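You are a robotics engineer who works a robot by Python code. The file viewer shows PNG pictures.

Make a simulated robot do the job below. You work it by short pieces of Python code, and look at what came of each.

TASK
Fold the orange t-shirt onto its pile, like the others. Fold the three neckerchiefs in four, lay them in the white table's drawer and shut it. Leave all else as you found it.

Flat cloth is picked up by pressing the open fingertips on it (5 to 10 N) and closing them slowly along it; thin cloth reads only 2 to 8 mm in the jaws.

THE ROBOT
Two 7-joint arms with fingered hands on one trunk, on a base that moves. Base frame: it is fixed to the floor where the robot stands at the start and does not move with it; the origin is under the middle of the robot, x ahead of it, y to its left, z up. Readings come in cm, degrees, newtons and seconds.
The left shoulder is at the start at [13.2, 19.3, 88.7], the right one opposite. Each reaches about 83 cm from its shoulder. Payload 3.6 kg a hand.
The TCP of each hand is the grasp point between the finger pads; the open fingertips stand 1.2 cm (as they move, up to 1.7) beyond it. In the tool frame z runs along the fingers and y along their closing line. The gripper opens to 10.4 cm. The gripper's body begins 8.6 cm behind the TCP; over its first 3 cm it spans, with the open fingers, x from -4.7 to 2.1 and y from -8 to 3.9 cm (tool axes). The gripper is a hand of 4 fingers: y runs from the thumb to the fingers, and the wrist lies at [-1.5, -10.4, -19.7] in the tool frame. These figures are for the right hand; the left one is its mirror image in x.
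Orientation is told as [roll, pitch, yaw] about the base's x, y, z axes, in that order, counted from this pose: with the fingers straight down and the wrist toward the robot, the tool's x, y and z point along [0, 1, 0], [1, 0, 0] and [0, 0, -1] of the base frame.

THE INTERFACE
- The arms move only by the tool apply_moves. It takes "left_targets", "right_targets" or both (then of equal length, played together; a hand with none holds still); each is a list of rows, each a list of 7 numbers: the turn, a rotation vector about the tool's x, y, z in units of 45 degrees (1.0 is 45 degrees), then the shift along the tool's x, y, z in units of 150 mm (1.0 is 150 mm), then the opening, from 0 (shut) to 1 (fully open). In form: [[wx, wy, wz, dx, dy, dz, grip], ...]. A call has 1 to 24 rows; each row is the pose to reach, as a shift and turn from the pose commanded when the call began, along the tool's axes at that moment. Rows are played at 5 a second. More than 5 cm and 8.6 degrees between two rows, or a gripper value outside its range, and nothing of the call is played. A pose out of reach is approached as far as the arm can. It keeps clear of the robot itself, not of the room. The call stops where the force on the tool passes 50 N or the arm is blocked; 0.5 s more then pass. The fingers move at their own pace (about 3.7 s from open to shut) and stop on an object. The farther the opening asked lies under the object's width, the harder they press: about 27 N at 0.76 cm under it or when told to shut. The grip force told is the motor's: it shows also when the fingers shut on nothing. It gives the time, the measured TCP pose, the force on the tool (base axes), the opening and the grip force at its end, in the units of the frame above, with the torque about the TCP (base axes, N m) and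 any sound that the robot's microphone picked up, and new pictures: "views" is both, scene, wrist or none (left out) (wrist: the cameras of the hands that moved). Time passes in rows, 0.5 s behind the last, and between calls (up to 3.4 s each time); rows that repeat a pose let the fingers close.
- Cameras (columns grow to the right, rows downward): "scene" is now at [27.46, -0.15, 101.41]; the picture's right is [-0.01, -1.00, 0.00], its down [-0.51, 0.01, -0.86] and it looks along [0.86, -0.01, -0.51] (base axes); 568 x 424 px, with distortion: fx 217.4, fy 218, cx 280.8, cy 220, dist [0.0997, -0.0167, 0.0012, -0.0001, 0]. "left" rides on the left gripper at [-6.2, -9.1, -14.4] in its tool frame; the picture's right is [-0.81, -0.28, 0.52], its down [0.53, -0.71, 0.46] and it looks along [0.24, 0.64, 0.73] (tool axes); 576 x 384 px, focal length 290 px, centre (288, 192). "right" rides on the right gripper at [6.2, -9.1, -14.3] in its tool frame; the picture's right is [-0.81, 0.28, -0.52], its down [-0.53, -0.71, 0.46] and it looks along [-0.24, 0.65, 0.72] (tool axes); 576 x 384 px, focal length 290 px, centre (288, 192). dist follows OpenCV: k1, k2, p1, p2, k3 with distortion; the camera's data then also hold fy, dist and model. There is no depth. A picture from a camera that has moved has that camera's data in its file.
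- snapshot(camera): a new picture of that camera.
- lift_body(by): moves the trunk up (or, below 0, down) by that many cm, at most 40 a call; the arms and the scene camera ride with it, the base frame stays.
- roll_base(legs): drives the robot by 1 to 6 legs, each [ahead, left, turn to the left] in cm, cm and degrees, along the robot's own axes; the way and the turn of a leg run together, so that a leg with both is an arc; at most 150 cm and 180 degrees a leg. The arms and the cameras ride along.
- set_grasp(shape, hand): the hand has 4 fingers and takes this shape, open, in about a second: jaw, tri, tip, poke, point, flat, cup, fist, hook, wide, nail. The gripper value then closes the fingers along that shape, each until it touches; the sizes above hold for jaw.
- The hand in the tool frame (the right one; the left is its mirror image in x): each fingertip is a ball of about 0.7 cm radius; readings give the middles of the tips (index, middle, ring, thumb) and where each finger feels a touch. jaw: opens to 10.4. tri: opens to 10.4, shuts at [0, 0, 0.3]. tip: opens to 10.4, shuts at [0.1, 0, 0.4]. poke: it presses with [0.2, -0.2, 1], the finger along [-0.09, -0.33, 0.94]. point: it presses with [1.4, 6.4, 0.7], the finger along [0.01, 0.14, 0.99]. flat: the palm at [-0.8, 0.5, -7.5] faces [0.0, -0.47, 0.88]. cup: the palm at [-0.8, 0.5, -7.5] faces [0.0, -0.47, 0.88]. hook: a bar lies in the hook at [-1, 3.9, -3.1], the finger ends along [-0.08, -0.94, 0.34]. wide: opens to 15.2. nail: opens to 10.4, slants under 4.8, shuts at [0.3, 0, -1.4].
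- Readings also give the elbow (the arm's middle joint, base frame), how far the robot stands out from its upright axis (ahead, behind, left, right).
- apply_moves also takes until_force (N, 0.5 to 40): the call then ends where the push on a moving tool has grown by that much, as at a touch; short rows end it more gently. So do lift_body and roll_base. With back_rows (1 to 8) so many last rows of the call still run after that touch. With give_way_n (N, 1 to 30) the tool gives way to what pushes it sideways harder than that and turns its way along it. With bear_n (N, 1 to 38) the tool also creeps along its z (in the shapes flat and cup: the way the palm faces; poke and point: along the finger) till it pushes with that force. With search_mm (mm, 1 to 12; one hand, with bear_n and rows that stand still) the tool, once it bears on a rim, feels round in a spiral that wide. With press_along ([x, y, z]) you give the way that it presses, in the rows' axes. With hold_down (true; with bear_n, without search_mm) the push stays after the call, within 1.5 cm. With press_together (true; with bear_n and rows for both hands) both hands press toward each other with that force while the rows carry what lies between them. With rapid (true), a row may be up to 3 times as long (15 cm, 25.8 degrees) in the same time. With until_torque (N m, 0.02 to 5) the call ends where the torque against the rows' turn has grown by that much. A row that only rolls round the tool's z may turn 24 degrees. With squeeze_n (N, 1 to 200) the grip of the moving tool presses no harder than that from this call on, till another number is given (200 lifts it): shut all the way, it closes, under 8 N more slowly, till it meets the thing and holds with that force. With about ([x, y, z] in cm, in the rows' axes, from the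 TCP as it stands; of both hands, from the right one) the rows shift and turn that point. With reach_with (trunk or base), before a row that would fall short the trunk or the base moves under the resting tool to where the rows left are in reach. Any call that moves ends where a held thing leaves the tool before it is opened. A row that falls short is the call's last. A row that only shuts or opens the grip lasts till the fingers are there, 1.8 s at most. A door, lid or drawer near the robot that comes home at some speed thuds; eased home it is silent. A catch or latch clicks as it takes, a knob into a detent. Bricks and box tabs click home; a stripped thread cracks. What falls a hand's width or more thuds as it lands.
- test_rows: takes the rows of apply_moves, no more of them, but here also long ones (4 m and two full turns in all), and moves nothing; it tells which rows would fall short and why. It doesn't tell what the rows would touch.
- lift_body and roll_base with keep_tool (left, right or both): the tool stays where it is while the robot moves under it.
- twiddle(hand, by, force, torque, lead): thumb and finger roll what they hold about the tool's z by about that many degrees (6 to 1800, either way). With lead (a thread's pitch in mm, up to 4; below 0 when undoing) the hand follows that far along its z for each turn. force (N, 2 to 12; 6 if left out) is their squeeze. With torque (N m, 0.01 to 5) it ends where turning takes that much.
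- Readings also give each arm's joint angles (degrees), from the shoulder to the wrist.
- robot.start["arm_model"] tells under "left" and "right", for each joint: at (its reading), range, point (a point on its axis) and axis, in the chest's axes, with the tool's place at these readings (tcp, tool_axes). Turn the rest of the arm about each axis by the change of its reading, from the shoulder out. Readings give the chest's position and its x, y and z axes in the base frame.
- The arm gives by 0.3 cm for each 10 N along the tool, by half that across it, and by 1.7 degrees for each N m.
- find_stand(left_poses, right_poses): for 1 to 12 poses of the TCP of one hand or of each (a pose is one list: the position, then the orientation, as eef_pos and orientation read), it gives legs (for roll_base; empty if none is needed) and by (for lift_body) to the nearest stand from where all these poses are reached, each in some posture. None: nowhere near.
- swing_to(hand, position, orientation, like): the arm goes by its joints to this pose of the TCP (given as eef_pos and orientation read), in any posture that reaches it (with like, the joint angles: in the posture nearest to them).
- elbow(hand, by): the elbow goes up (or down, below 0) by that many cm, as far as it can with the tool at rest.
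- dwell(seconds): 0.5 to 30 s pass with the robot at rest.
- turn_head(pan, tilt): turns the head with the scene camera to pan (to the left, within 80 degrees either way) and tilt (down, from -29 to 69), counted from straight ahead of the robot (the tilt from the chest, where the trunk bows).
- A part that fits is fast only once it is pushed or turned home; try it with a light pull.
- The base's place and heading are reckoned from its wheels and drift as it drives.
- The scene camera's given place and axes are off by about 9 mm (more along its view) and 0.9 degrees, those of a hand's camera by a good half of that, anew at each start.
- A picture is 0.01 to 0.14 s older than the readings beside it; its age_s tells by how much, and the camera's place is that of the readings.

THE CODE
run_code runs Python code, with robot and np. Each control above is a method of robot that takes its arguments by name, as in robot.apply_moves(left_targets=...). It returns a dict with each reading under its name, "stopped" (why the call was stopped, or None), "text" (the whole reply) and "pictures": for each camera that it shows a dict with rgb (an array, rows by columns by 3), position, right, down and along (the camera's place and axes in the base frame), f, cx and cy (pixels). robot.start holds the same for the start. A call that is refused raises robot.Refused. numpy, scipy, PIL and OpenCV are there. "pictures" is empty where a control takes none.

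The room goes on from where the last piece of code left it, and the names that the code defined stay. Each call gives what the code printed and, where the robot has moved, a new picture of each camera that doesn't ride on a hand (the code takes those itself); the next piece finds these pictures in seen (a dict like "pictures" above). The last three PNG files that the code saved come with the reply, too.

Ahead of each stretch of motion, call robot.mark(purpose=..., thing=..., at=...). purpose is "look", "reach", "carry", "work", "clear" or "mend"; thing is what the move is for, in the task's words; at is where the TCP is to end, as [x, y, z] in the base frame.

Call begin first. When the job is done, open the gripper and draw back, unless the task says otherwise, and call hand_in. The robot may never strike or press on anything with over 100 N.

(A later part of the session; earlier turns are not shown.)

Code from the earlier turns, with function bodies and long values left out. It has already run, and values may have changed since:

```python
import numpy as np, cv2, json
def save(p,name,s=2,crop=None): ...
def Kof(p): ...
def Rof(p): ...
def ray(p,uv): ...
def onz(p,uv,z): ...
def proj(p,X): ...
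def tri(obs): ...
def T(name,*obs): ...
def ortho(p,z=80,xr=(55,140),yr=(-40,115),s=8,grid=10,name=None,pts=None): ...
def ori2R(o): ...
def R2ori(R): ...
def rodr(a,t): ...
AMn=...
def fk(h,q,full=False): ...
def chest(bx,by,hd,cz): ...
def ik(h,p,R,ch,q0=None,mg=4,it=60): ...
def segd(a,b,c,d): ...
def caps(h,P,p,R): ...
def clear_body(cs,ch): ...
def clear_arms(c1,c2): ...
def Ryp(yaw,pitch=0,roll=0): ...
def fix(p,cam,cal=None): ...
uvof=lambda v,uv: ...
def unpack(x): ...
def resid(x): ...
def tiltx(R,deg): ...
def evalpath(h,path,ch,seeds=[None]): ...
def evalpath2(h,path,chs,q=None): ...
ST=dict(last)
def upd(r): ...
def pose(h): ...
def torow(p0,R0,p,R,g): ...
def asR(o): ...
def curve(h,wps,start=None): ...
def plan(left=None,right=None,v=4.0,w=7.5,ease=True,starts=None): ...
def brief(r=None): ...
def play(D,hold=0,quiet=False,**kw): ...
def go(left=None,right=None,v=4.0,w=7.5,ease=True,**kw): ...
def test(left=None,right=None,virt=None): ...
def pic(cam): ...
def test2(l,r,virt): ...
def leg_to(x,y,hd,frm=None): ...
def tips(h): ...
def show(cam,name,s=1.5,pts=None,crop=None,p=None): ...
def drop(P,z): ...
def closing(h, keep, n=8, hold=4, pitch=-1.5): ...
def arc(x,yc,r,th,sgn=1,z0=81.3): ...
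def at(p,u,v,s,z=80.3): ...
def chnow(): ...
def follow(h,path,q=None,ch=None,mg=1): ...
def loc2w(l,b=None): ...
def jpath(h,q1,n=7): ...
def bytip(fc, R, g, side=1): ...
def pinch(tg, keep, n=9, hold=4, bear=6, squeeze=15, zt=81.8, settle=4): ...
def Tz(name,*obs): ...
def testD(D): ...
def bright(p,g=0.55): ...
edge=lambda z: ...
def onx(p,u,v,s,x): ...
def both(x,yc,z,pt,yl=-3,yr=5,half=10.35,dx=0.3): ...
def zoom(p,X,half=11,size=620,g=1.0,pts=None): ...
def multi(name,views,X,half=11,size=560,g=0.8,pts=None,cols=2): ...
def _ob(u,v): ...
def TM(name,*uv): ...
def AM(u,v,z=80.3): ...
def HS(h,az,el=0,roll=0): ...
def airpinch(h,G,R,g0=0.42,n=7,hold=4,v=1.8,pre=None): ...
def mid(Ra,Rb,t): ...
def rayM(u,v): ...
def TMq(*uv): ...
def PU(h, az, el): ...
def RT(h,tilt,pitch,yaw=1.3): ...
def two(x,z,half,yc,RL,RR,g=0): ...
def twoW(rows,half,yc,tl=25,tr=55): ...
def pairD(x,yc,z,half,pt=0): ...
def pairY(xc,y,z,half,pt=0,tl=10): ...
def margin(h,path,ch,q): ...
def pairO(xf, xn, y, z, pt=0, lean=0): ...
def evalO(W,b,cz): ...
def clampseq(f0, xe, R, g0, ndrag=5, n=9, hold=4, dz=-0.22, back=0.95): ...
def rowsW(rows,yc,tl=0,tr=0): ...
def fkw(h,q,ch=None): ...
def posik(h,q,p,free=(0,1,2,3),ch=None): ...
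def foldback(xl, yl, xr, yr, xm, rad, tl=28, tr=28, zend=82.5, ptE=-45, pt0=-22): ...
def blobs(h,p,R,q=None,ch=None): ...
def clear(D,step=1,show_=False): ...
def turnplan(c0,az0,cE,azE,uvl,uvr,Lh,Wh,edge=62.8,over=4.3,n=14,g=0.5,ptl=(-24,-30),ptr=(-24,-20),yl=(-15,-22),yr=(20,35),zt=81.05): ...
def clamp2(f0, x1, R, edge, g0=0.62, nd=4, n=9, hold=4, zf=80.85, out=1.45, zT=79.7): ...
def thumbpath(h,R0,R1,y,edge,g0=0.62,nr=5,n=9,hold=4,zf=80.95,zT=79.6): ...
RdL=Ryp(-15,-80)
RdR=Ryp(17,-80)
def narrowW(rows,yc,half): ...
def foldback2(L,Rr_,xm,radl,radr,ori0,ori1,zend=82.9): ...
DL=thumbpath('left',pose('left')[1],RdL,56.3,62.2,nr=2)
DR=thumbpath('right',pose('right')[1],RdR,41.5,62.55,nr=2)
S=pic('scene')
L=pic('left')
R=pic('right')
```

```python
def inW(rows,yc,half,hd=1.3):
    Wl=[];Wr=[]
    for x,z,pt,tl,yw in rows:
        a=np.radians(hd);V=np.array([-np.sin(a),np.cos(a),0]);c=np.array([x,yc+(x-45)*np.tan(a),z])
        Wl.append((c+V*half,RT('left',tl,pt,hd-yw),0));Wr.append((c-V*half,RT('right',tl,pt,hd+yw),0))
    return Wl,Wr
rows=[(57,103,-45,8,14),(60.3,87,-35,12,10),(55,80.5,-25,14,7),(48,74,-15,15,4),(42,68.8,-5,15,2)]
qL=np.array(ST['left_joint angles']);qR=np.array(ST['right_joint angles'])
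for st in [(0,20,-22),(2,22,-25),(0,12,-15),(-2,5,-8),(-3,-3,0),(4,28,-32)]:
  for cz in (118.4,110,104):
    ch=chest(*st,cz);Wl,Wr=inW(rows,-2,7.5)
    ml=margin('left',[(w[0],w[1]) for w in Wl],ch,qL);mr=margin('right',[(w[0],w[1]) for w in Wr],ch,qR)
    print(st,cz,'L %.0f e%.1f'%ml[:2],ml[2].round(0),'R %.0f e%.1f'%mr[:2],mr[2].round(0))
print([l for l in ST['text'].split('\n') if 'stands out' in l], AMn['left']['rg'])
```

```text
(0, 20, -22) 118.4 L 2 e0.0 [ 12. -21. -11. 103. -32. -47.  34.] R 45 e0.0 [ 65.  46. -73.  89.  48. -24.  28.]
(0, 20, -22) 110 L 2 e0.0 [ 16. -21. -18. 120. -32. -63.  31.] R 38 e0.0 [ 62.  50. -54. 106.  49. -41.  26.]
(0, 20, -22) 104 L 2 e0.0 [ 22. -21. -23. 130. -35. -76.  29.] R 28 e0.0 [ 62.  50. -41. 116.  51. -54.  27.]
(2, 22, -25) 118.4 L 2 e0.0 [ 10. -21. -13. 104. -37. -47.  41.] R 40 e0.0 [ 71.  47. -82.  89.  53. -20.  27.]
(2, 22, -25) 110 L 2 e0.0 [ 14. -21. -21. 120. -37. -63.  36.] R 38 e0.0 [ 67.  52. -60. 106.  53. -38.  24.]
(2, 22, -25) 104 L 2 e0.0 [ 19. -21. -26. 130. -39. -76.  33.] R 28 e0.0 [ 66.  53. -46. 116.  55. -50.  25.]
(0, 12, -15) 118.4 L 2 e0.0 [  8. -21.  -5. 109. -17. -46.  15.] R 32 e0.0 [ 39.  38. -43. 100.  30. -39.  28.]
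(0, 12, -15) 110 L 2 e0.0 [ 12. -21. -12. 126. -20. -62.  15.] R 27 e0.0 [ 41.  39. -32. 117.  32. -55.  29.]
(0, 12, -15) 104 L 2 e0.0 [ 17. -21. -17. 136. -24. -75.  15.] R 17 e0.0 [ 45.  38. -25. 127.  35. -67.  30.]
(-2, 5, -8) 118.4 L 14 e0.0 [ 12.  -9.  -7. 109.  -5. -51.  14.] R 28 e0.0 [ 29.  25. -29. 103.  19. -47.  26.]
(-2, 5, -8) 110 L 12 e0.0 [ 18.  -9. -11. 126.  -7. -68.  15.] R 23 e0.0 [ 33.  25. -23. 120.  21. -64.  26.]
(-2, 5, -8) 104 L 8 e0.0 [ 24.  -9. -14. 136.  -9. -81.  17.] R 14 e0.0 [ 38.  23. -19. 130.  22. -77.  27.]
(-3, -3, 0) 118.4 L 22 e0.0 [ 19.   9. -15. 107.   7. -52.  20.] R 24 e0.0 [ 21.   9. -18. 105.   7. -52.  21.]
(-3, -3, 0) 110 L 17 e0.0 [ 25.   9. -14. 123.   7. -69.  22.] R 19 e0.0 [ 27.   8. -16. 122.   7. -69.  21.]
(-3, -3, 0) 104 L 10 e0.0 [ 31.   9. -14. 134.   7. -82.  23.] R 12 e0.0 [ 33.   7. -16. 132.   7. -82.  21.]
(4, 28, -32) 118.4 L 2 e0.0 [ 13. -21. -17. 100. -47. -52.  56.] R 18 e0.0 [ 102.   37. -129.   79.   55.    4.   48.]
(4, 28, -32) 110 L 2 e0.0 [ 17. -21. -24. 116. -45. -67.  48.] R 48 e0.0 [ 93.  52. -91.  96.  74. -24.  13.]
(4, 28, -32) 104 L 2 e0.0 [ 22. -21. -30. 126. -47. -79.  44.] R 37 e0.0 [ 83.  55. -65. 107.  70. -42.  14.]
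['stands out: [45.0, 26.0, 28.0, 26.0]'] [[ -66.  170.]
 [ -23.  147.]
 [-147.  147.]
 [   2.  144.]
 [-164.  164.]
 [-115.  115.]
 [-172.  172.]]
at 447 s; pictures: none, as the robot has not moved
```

```python
robot.mark(purpose='carry',thing='blue neckerchief',at=[62.5,48.9,103])
Wl,Wr=inW([(60.4,82.2,-78,1,17),(63,91,-66,5,16),(62.8,103,-48,9,14)],48.5,7.45)
D=plan(Wl,Wr,v=2.6)
print(clear(D,2));testD(D)
r=play(D)
S=pic('scene'); L=pic('left'); R=pic('right')
show('scene','s.png',2,p=S); show('left','l.png',2,p=L); show('right','r.png',2,p=R)
```

```text
[(np.float64(6.8), 8, 8), (np.float64(8.3), 8, 8), (np.float64(9.3), 8, 8), (np.float64(9.8), 8, 8), (np.float64(10.1), 8, 8)]
['left hand would fall short: row 9, 10 (row 9: joint 4 at its end (1 is at the shoulder); short by 2.6 cm and 4.0 degrees; the last pose is in reach with the trunk moved by 5.0 cm; with reach_with the robot looks for a place from which the rows are in reach)', 'right hand would fall short: row 9, 10 (row 9: joint 4 at its end (1 is at the shoulder); short by 2.5 cm and 4.0 degrees; the last pose is in reach with the trunk moved by 5.0 cm; with reach_with the robot looks for a place from which the rows are in reach)']
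t 449.4 stop: None base [17.4, 47.21, 1.7] chest [22.79, 47.38, 118.42]
  l [63.06, 56.44, 99.02] [-8.7, -53.5, -12.4] F [-0.9, -1.8, 1.7] w 0.0 14.8 q [14.3, 17.3, -12.4, 143.7, 7.2, -35.0, 12.8]
  r [63.35, 41.51, 99.0] [8.1, -53.6, 15.7] F [0.9, -0.1, -0.8] w 0.0 14.6 q [14.5, 15.1, -14.5, 143.8, 4.5, -35.8, 12.2]
   > left hand out of reach, approached as far as the arm can: row 9 (row 9: joint 4 at its end (1 is at the shoulder); short by 2.6 cm and 4.0 degrees)
   > right hand out of reach, approached as far as the arm can: row 9 (row 9: joint 4 at its end (1 is at the shoulder); short by 2.5 cm and 4.0 degrees)
   > left joints allow a turn about the tool's z of: [60.0, 0.0]
   > right joints allow a turn about the tool's z of: [0.0, -300.0]
at 450 s; pictures: scene, s.png, l.png, r.png
```

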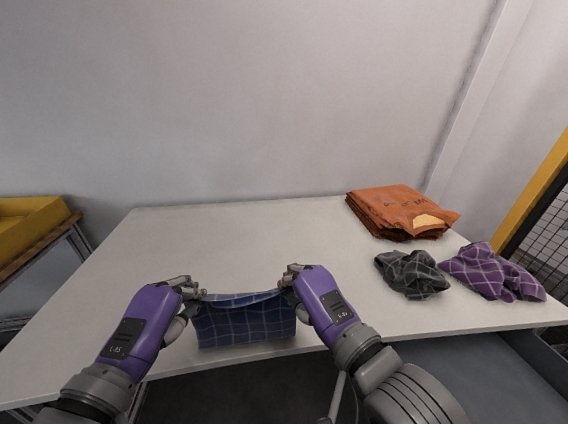

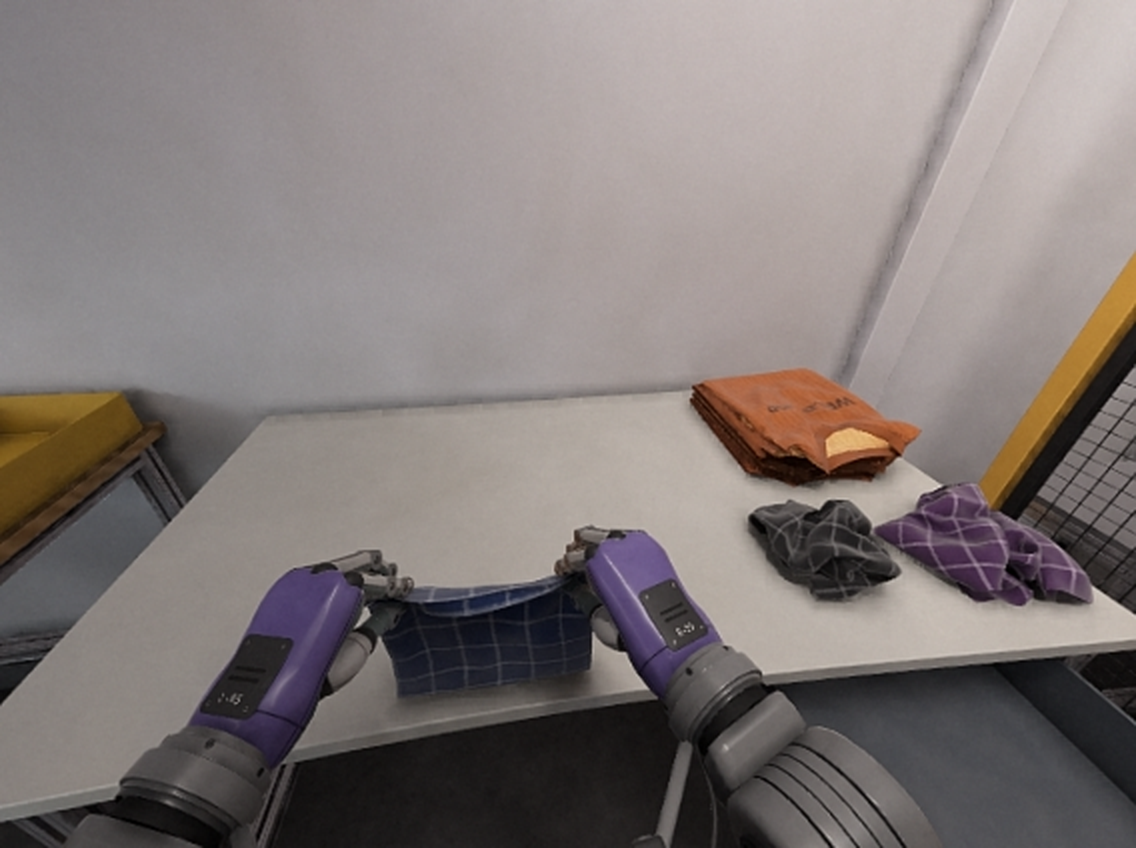

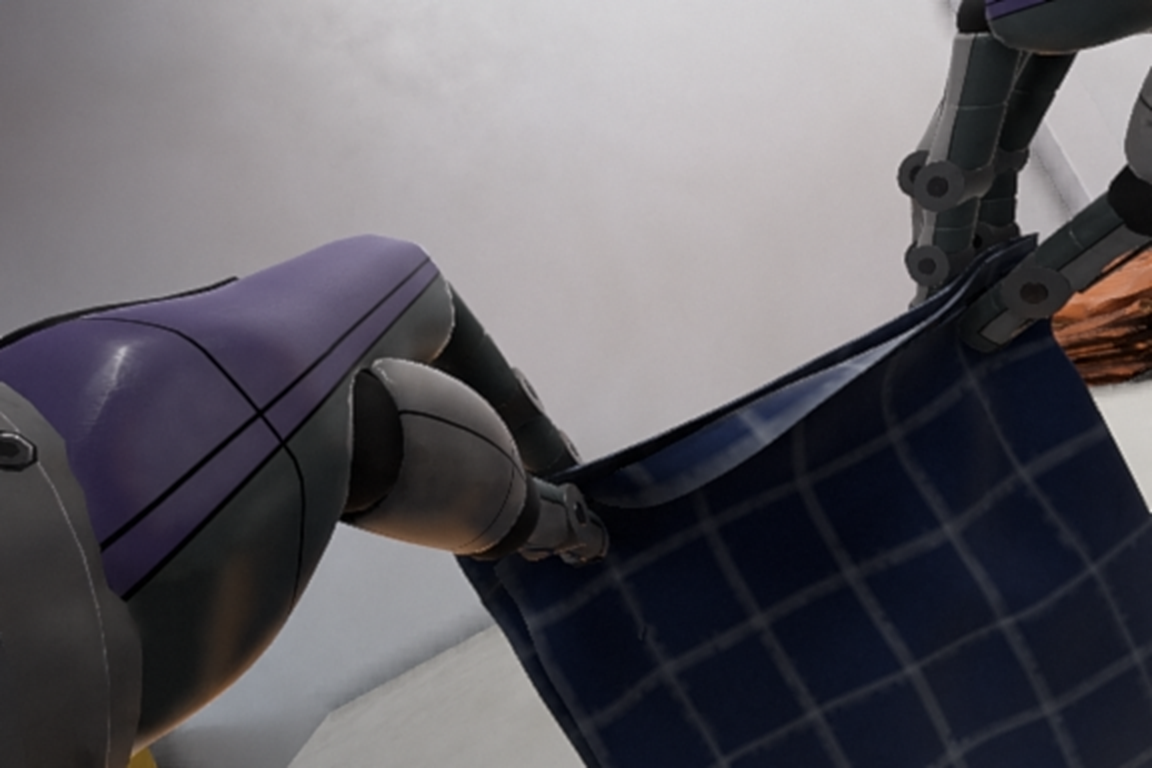

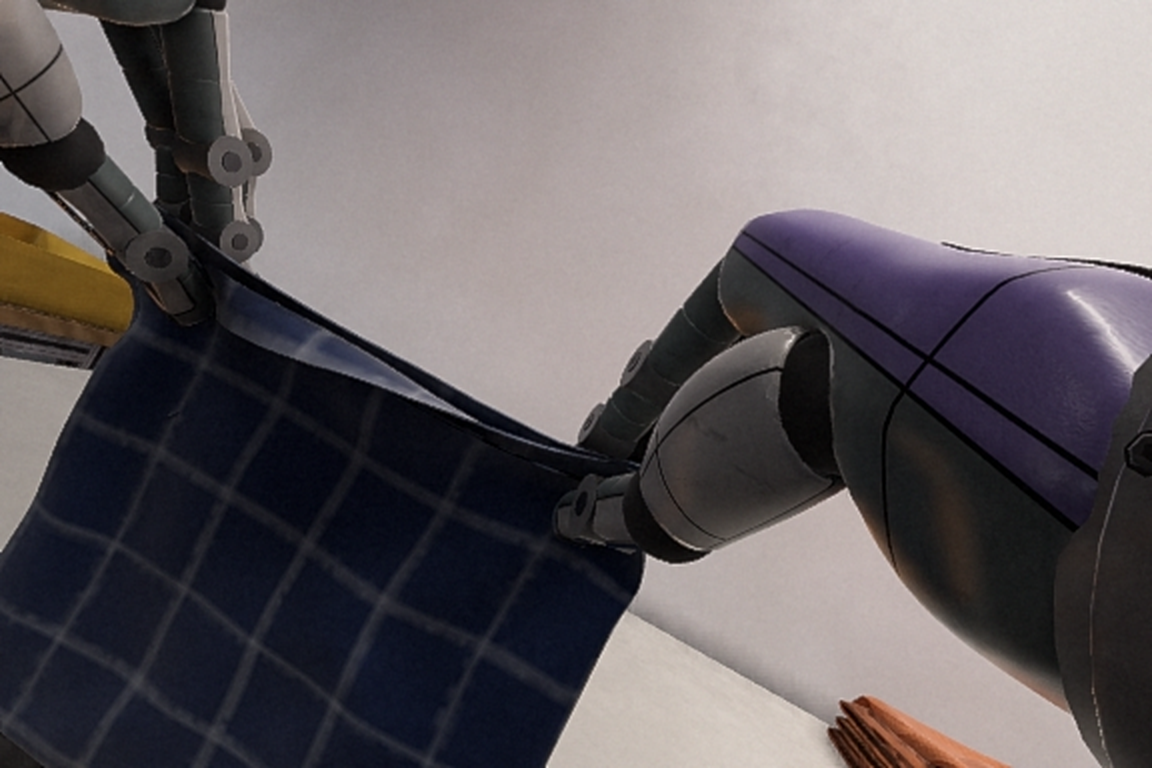

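```python
robot.mark(purpose='carry',thing='blue neckerchief',at=[42.5,0,99])
l1=leg_to(0,31,-2);l2=leg_to(-3,3,-5,frm=[0,31,-2]);print(l1,l2)
r=upd(robot.roll_base(legs=[l1,l2]));brief(r)
S=pic('scene'); L=pic('left'); R=pic('right')
show('scene','s.png',2,p=S); show('left','l.png',2,p=L); show('right','r.png',2,p=R)
```

```text
[-17.360519125541902, -16.258322370870342, -3.6999999999999886] [-1.2851920927207934, -28.13413366948565, -3.0000000000000004]
t 454.6 stop: None base [-2.82, 3.06, -5.0] chest [2.19, 2.7, 118.42]
  l [43.23, 7.03, 98.96] [-8.7, -53.5, -19.1] F [-1.2, -1.8, 1.4] w 0.0 14.4 q [14.2, 17.2, -12.5, 143.7, 7.2, -34.8, 12.7]
  r [41.81, -7.81, 98.95] [8.1, -53.5, 9.1] F [0.7, -0.8, -1.0] w 0.0 15.4 q [14.5, 15.1, -14.5, 143.7, 4.5, -35.6, 12.2]
at 455 s; pictures: scene, s.png, l.png, r.png
```

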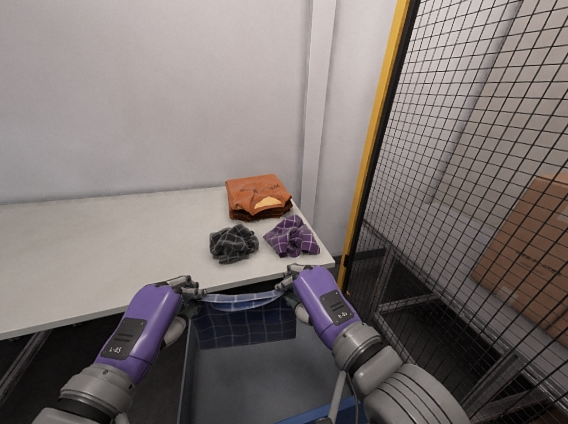

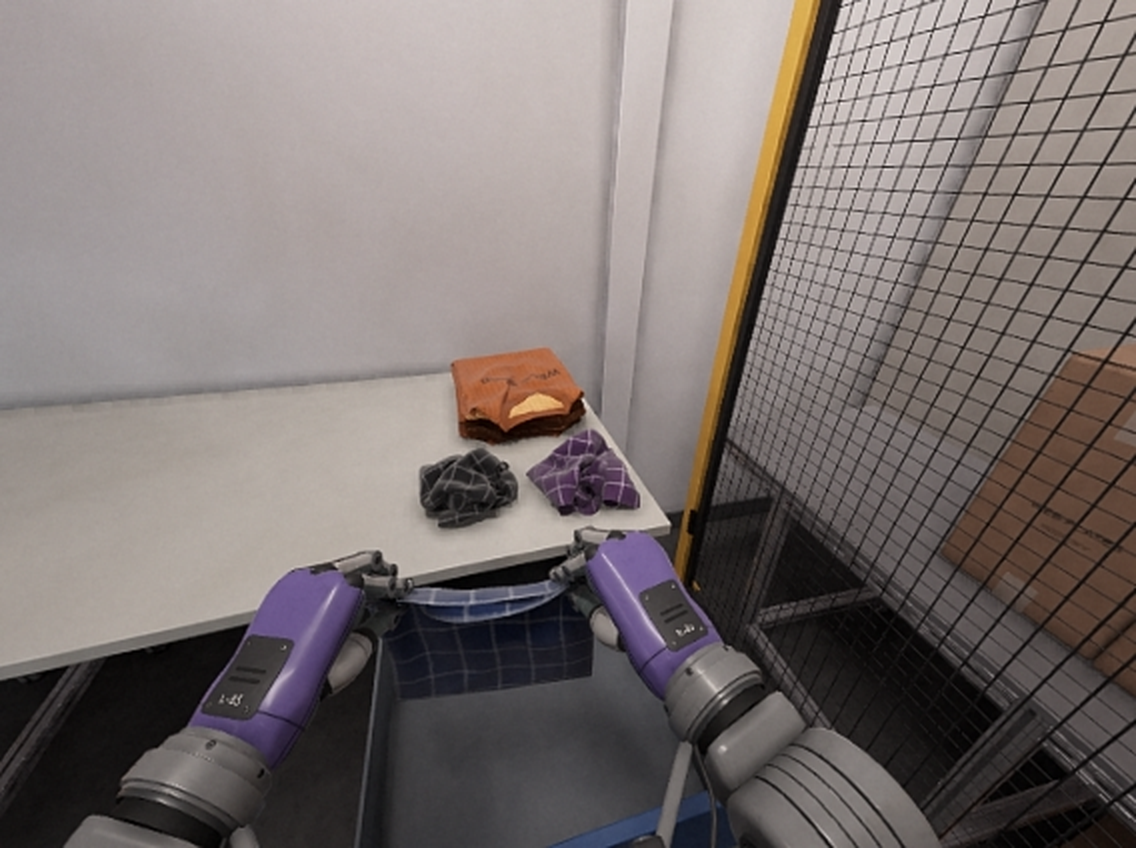

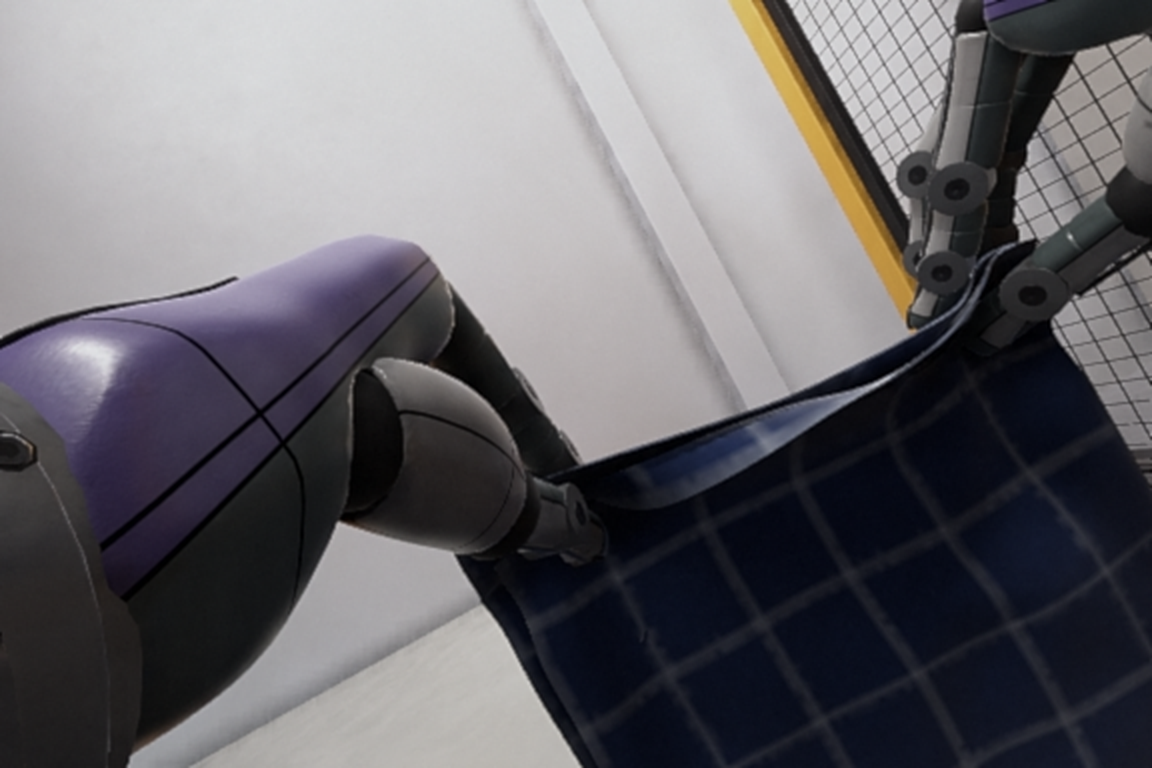

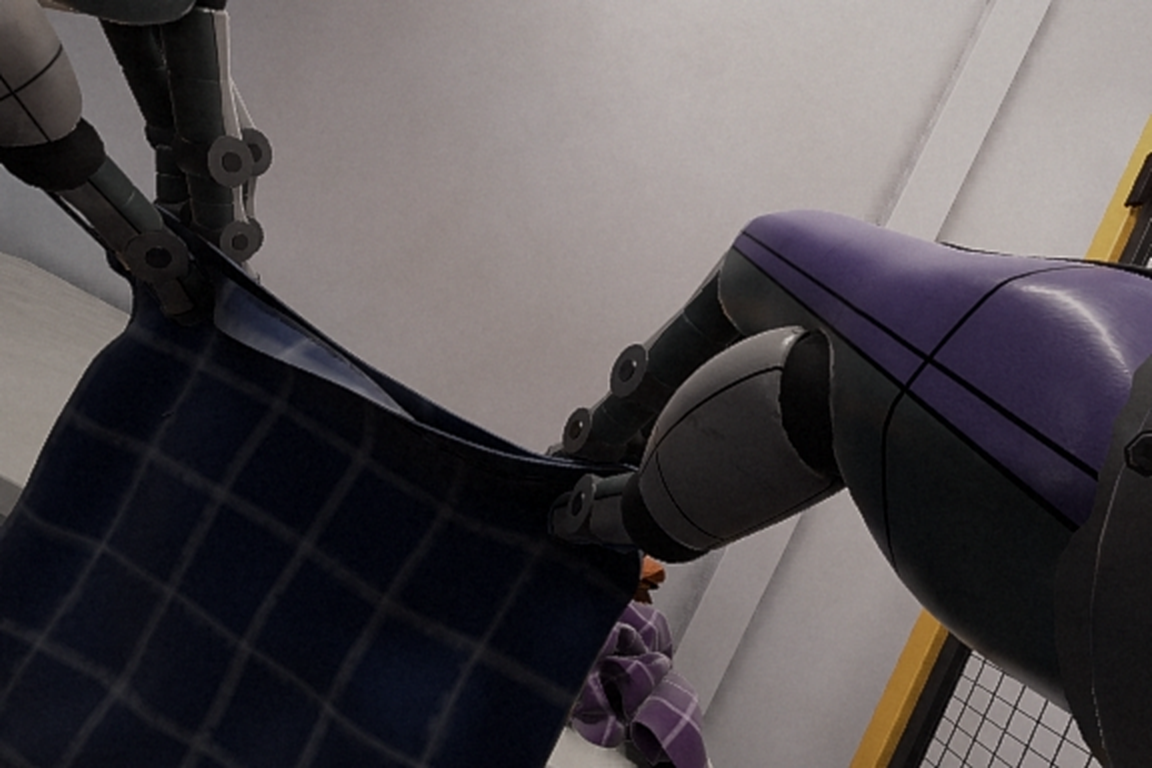

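```python
S20=S;L20=L;R20=R
print('edge',at(S,200,638,2,80),at(S,450,576,2,80),at(S,669,526,2,80))
print('left wall top',at(S,372,690,2,74.5),at(S,358,830,2,74.5))
print('floor left',at(S,390,720,2,66),at(S,385,840,2,66))
print('front top',at(S,560,842,2,77),at(S,660,812,2,77),at(S,600,847,2,77))
print(tips('left').round(1),tips('right').round(1))
rows=[(54,93,-42,10,12),(60.0,86.5,-34,12,10),(55,80.3,-24,14,7),(48.3,73.8,-14,15,4),(42.2,68.6,-8,15,2)]
Wl,Wr=inW(rows,-3,7.45)
D=plan(Wl,Wr,v=2.6);print(clear(D,2));testD(D)
for h,W in(('left',Wl),('right',Wr)):
    B,_=blobs(h,W[-1][0],W[-1][1],np.array(ST[h+'_joint angles']))
    print(h,[(b.round(1).tolist(),r) for b,r in B])
```

```text
edge [59.85 34.24 80.  ] [61.56  4.99 80.  ] [ 63.7  -30.53  80.  ]
left wall top [51.12 15.04 74.5 ] [37.71 14.39 74.5 ]
floor left [51.8  14.49 66.  ] [39.46 13.63 66.  ]
front top [31.21 -4.28 77.  ] [ 31.07 -14.13  77.  ] [30.06 -7.75 77.  ]
[[43.8  6.5 99.1]
 [44.4  7.8 99. ]
 [44.5  9.6 98.7]
 [43.2  7.2 98. ]] [[ 42.   -6.7  98.9]
 [ 42.7  -8.6  99. ]
 [ 42.5 -10.3  98.7]
 [ 41.4  -7.8  97.9]]
[(np.float64(9.9), 8, 8), (np.float64(9.7), 8, 8), (np.float64(9.4), 8, 8), (np.float64(9.1), 8, 8), (np.float64(8.9), 8, 8), (np.float64(8.3), 8, 8), (np.float64(7.7), 8, 8), (np.float64(6.9), 8, 8), (np.float64(6.3), 8, 8), (np.float64(5.7), 8, 8)]
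['every row is in reach']
left [([45.4, 5.6, 69.8], 2.8), ([45.4, 6.6, 73.7], 3.5), ([38.4, 4.7, 69.1], 1.3), ([36.4, 5.7, 72.7], 2), ([40.9, 7.7, 77.0], 4), ([37.0, 8.5, 79.3], 4), ([33.1, 9.9, 82.6], 4.2), ([29.2, 11.1, 85.6], 5.5), ([30.8, 2.2, 82.6], 2.8), ([29.2, 11.1, 85.6], 6.5), ([14.1, 15.1, 84.6], 6.5), ([20.7, 13.4, 85.0], 6.5), ([1.3, 18.9, 86.6], 6)]
right [([45.8, -11.5, 69.8], 2.8), ([45.8, -12.6, 73.7], 3.5), ([38.8, -11.0, 69.1], 1.3), ([36.8, -12.1, 72.7], 2), ([41.4, -13.9, 77.0], 4), ([37.6, -14.9, 79.3], 4), ([33.7, -16.4, 82.6], 4.2), ([29.9, -17.8, 85.6], 5.5), ([31.1, -8.9, 82.6], 2.8), ([29.8, -17.8, 85.6], 6.5), ([14.8, -22.1, 85.0], 6.5), ([21.3, -20.2, 85.3], 6.5), ([1.8, -25.0, 87.3], 6)]
at 455 s; pictures: scene
```

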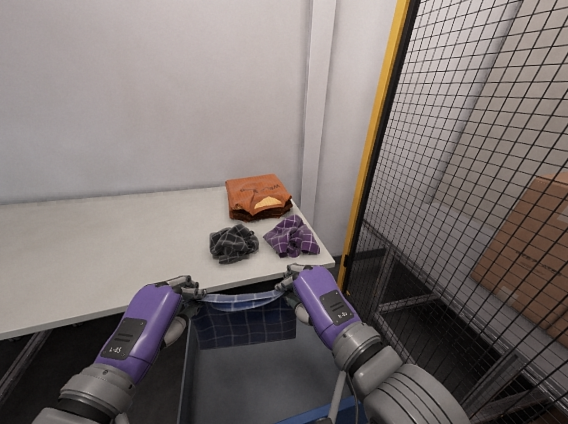

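```python
robot.mark(purpose='carry',thing='blue neckerchief',at=[42.3,-3.5,68.4])
rows=[(53.5,93,-42,10,12),(59.2,86.0,-33,12,10),(54.5,80.0,-24,14,7),(48.3,73.8,-14,14,4),(42.3,68.4,-8,14,2)]
Wl,Wr=inW(rows,-3.5,7.45,hd=2.8)
D=plan(Wl,Wr,v=2.4)
r=play(D)
S=pic('scene'); L=pic('left'); R=pic('right')
show('scene','s.png',4,p=S,crop=(150,270,400,424)); show('left','l.png',2,p=L); show('right','r.png',2,p=R)
```

```text
t 459.7 stop: None base [-2.82, 3.02, -5.0] chest [2.2, 2.62, 118.4]
  l [41.93, 3.72, 68.43] [-14.2, -7.9, 0.9] F [0.0, -1.1, 1.6] w 0.0 14.9 q [21.2, 11.2, -28.8, 105.0, -13.1, -50.8, 47.0]
  r [42.67, -11.14, 68.42] [14.1, -8.3, 4.6] F [0.3, 0.3, 0.2] w 0.0 15.3 q [25.3, 22.2, -23.0, 101.6, 18.9, -43.1, 19.7]
   > left joints allow a turn about the tool's z of: [70.0, -20.0]
   > right joints allow a turn about the tool's z of: [60.0, -200.0]
at 460 s; pictures: scene, s.png, l.png, r.png
```

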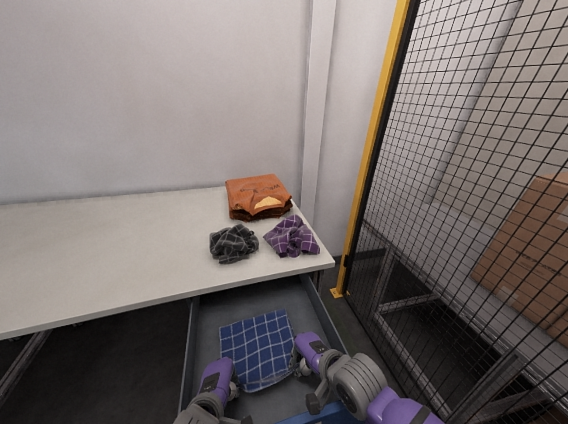

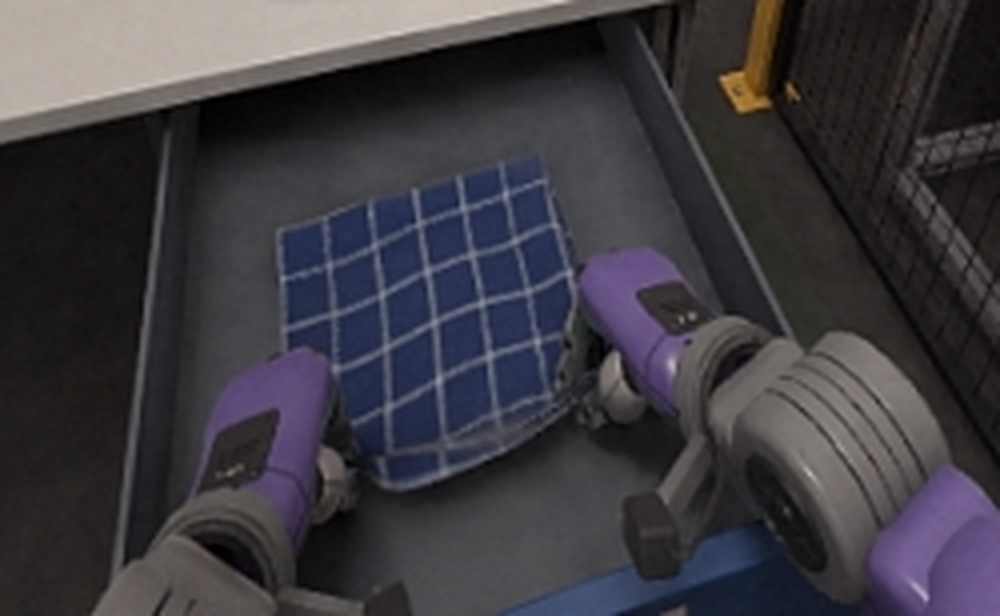

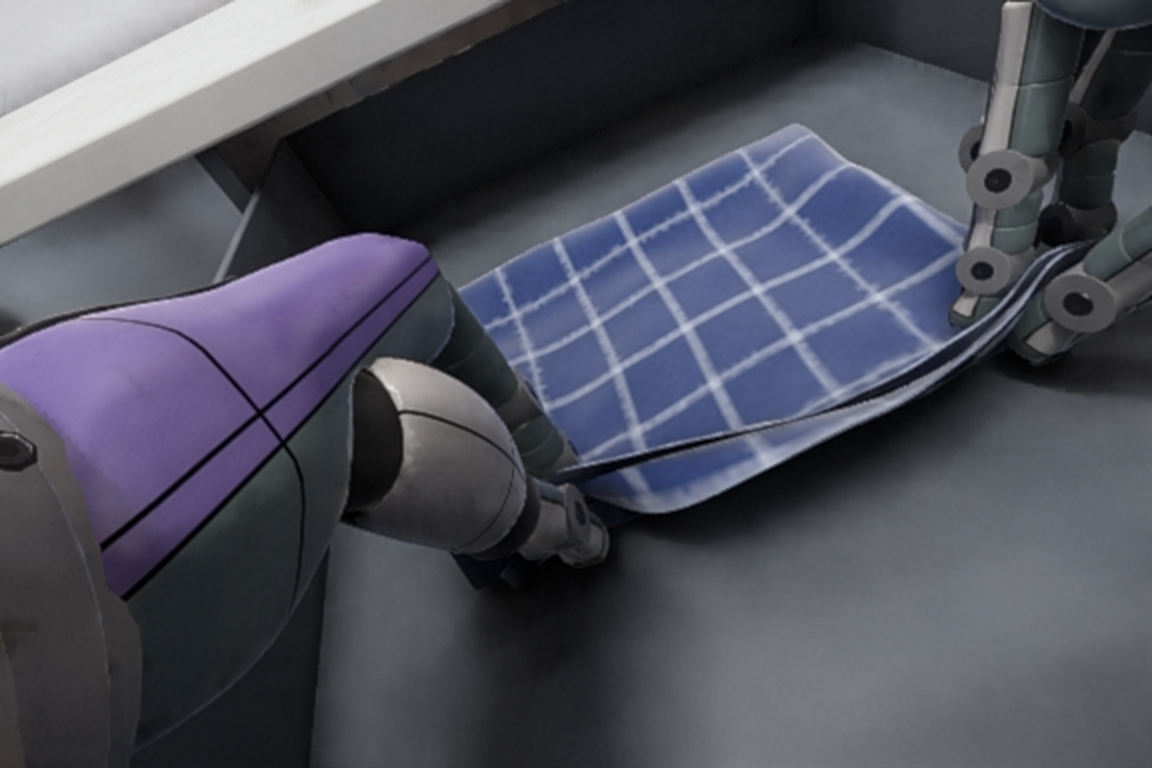

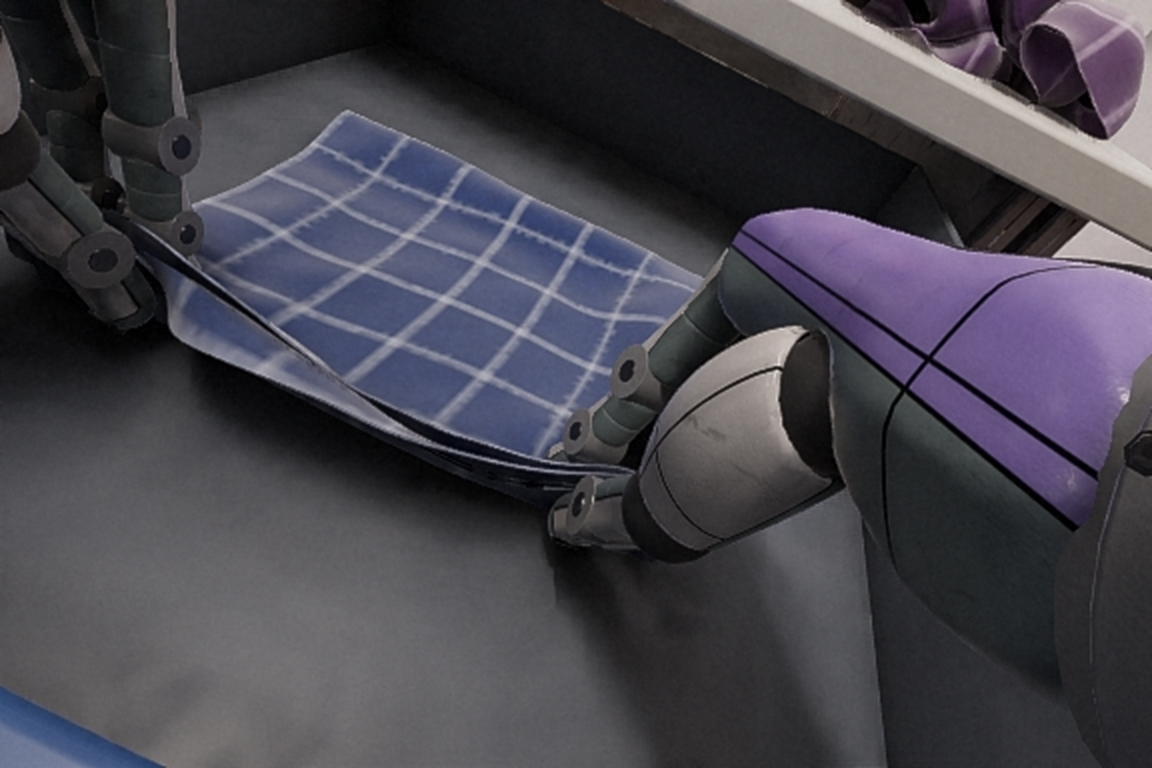

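```python
Lb,Rb,Sb=L,R,S
T('back-right floor corner',(L,817,35,2),(S,150*4+612,270*4+50,4))
T('line x',(L,690,215,2),(R,640,283,2))
print('far corners',at(L,800,125,2,66.6),at(R,346,110,2,66.6),at(S,600+277,1080+228,4,66.6),at(S,600+541,1080+157,4,66.6))
robot.mark(purpose='clear',thing='blue neckerchief',at=[41.5,-3.5,73])
D={}
for h,s in(('left',1),('right',-1)):
    p,R_=pose(h);seq=[]
    for i in range(8):
        t=min(1,(i+1)/7);seq.append((p+np.array([-1.0,0,0.2])*t,R_,0.4*t))
    for k in (1,2,3): seq.append((p+np.array([-1.0+0.15*k,0,0.2+1.5*k]),R_,0.4))
    D[h]=seq
r=play(D)
S=pic('scene'); L=pic('left'); R=pic('right')
show('scene','s.png',4,p=S,crop=(150,270,400,424)); show('left','l.png',2,p=L); show('right','r.png',2,p=R)
```

```text
back-right floor corner [ 70.08 -21.13  66.73] [1.43 1.43]
line x [ 74.67 -10.02  56.48] [0.57 0.57]
far corners [ 61.2  -13.62  66.6 ] [60.23  9.19 66.6 ] [59.17  8.27 66.6 ] [ 60.11 -12.87  66.6 ]
t 462.8 stop: None base [-2.82, 3.02, -5.0] chest [2.19, 2.62, 118.45]
  l [41.33, 3.74, 73.07] [-14.1, -7.9, 0.9] F [-0.3, -0.5, 0.8] w 4.19 0.1 q [21.2, 12.3, -29.2, 114.5, -11.4, -59.8, 45.4]
  r [42.17, -11.13, 73.1] [14.0, -8.3, 4.6] F [0.3, -0.5, 0.0] w 4.0 0.1 q [24.9, 23.7, -21.2, 111.2, 18.9, -51.8, 22.1]
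   > left joints allow a turn about the tool's z of: [70.0, -20.0]
   > right joints allow a turn about the tool's z of: [70.0, -220.0]
at 463 s; pictures: scene, s.png, l.png, r.png
```

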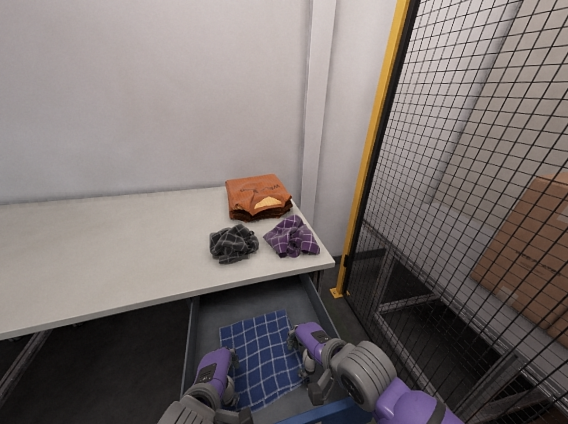

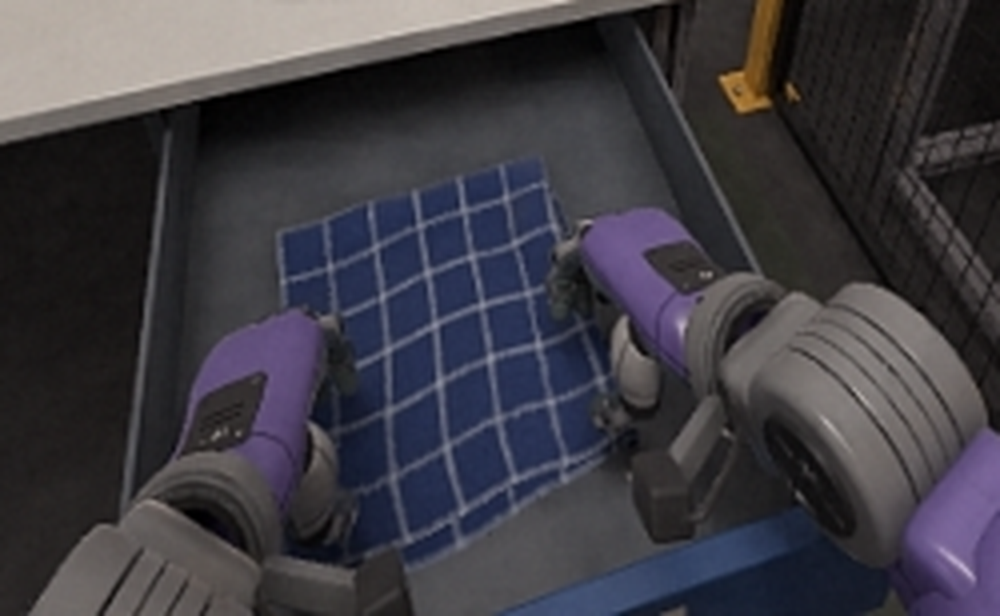

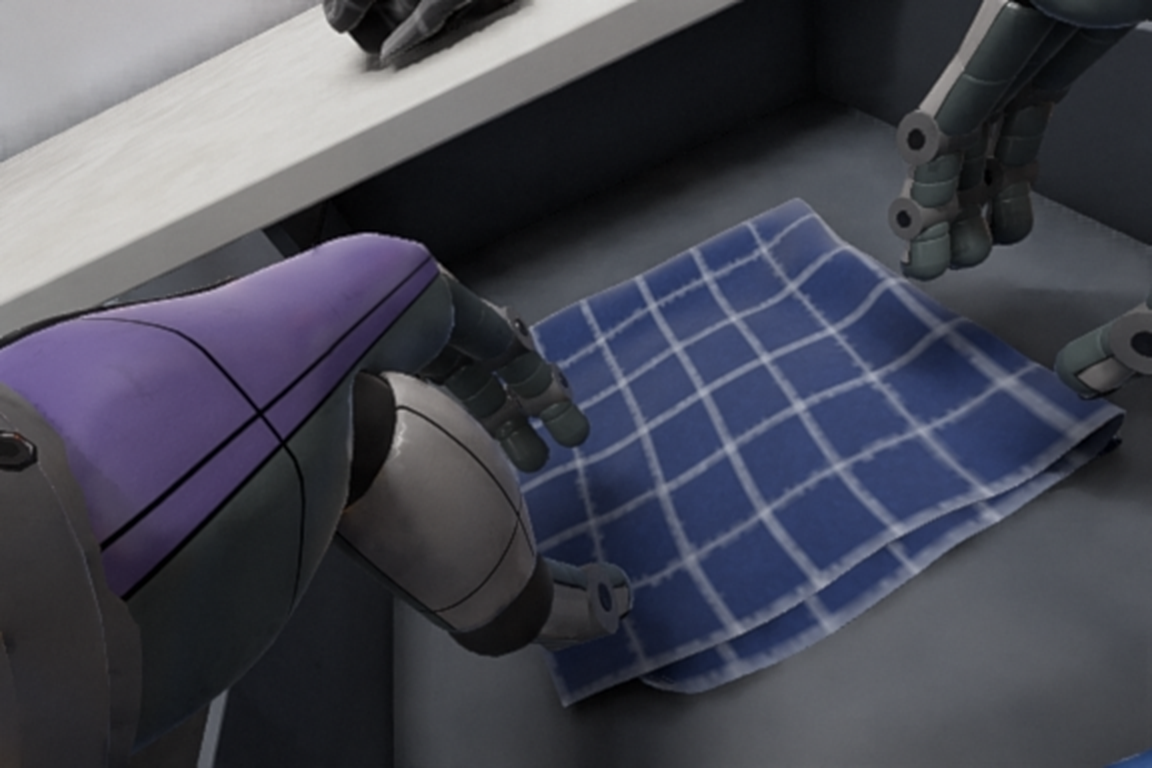

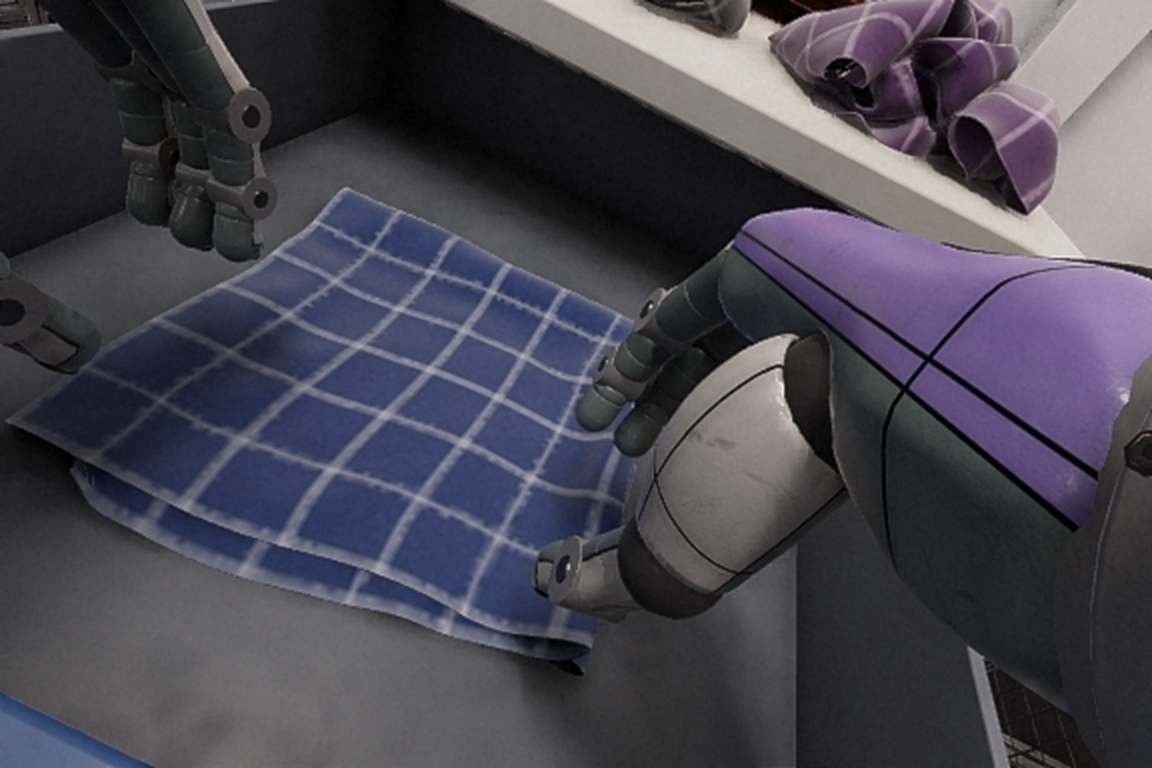

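```python
Sblue=S
robot.mark(purpose='clear',thing='blue neckerchief',at=[47,-3,96])
Wl=[([42.5,4.5,81],RT('left',12,-14,0),0.4),([45,12,94],RT('left',6,-38,-6),0.4)]
Wr=[([43.5,-11.3,81],RT('right',12,-14,3),0.4),([50,-11,95],RT('right',5,-34,0),0.4)]
D=plan(Wl,Wr,v=4);print(clear(D,2))
if testD(D): r=play(D)
S=pic('scene'); L=pic('left'); R=pic('right');S21,L21,R21=S,L,R
show('scene','s.png',8,p=S,crop=(195,200,335,280)); show('left','l.png',2,p=L); show('right','r.png',2,p=R)
```

```text
[(np.float64(4.8), 8, 8), (np.float64(4.8), 8, 8), (np.float64(7.2), 8, 8), (np.float64(10.8), 8, 8)]
['every row is in reach']
t 464.6 stop: None base [-2.82, 3.02, -5.0] chest [2.2, 2.61, 118.43]
  l [45.01, 11.96, 94.04] [-5.8, -38.0, -6.2] F [-1.0, -0.9, 1.4] w 4.19 0.0 q [21.8, 27.7, -20.2, 142.8, -12.8, -58.9, 39.5]
  r [50.04, -10.9, 94.93] [5.1, -33.5, 0.1] F [0.9, -0.7, -1.1] w 4.0 0.0 q [38.3, 15.6, -20.5, 129.6, -2.0, -65.7, 25.5]
   > left joints allow a turn about the tool's z of: [310.0, -40.0]
   > right joints allow a turn about the tool's z of: [60.0, -300.0]
at 465 s; pictures: scene, s.png, l.png, r.png
```

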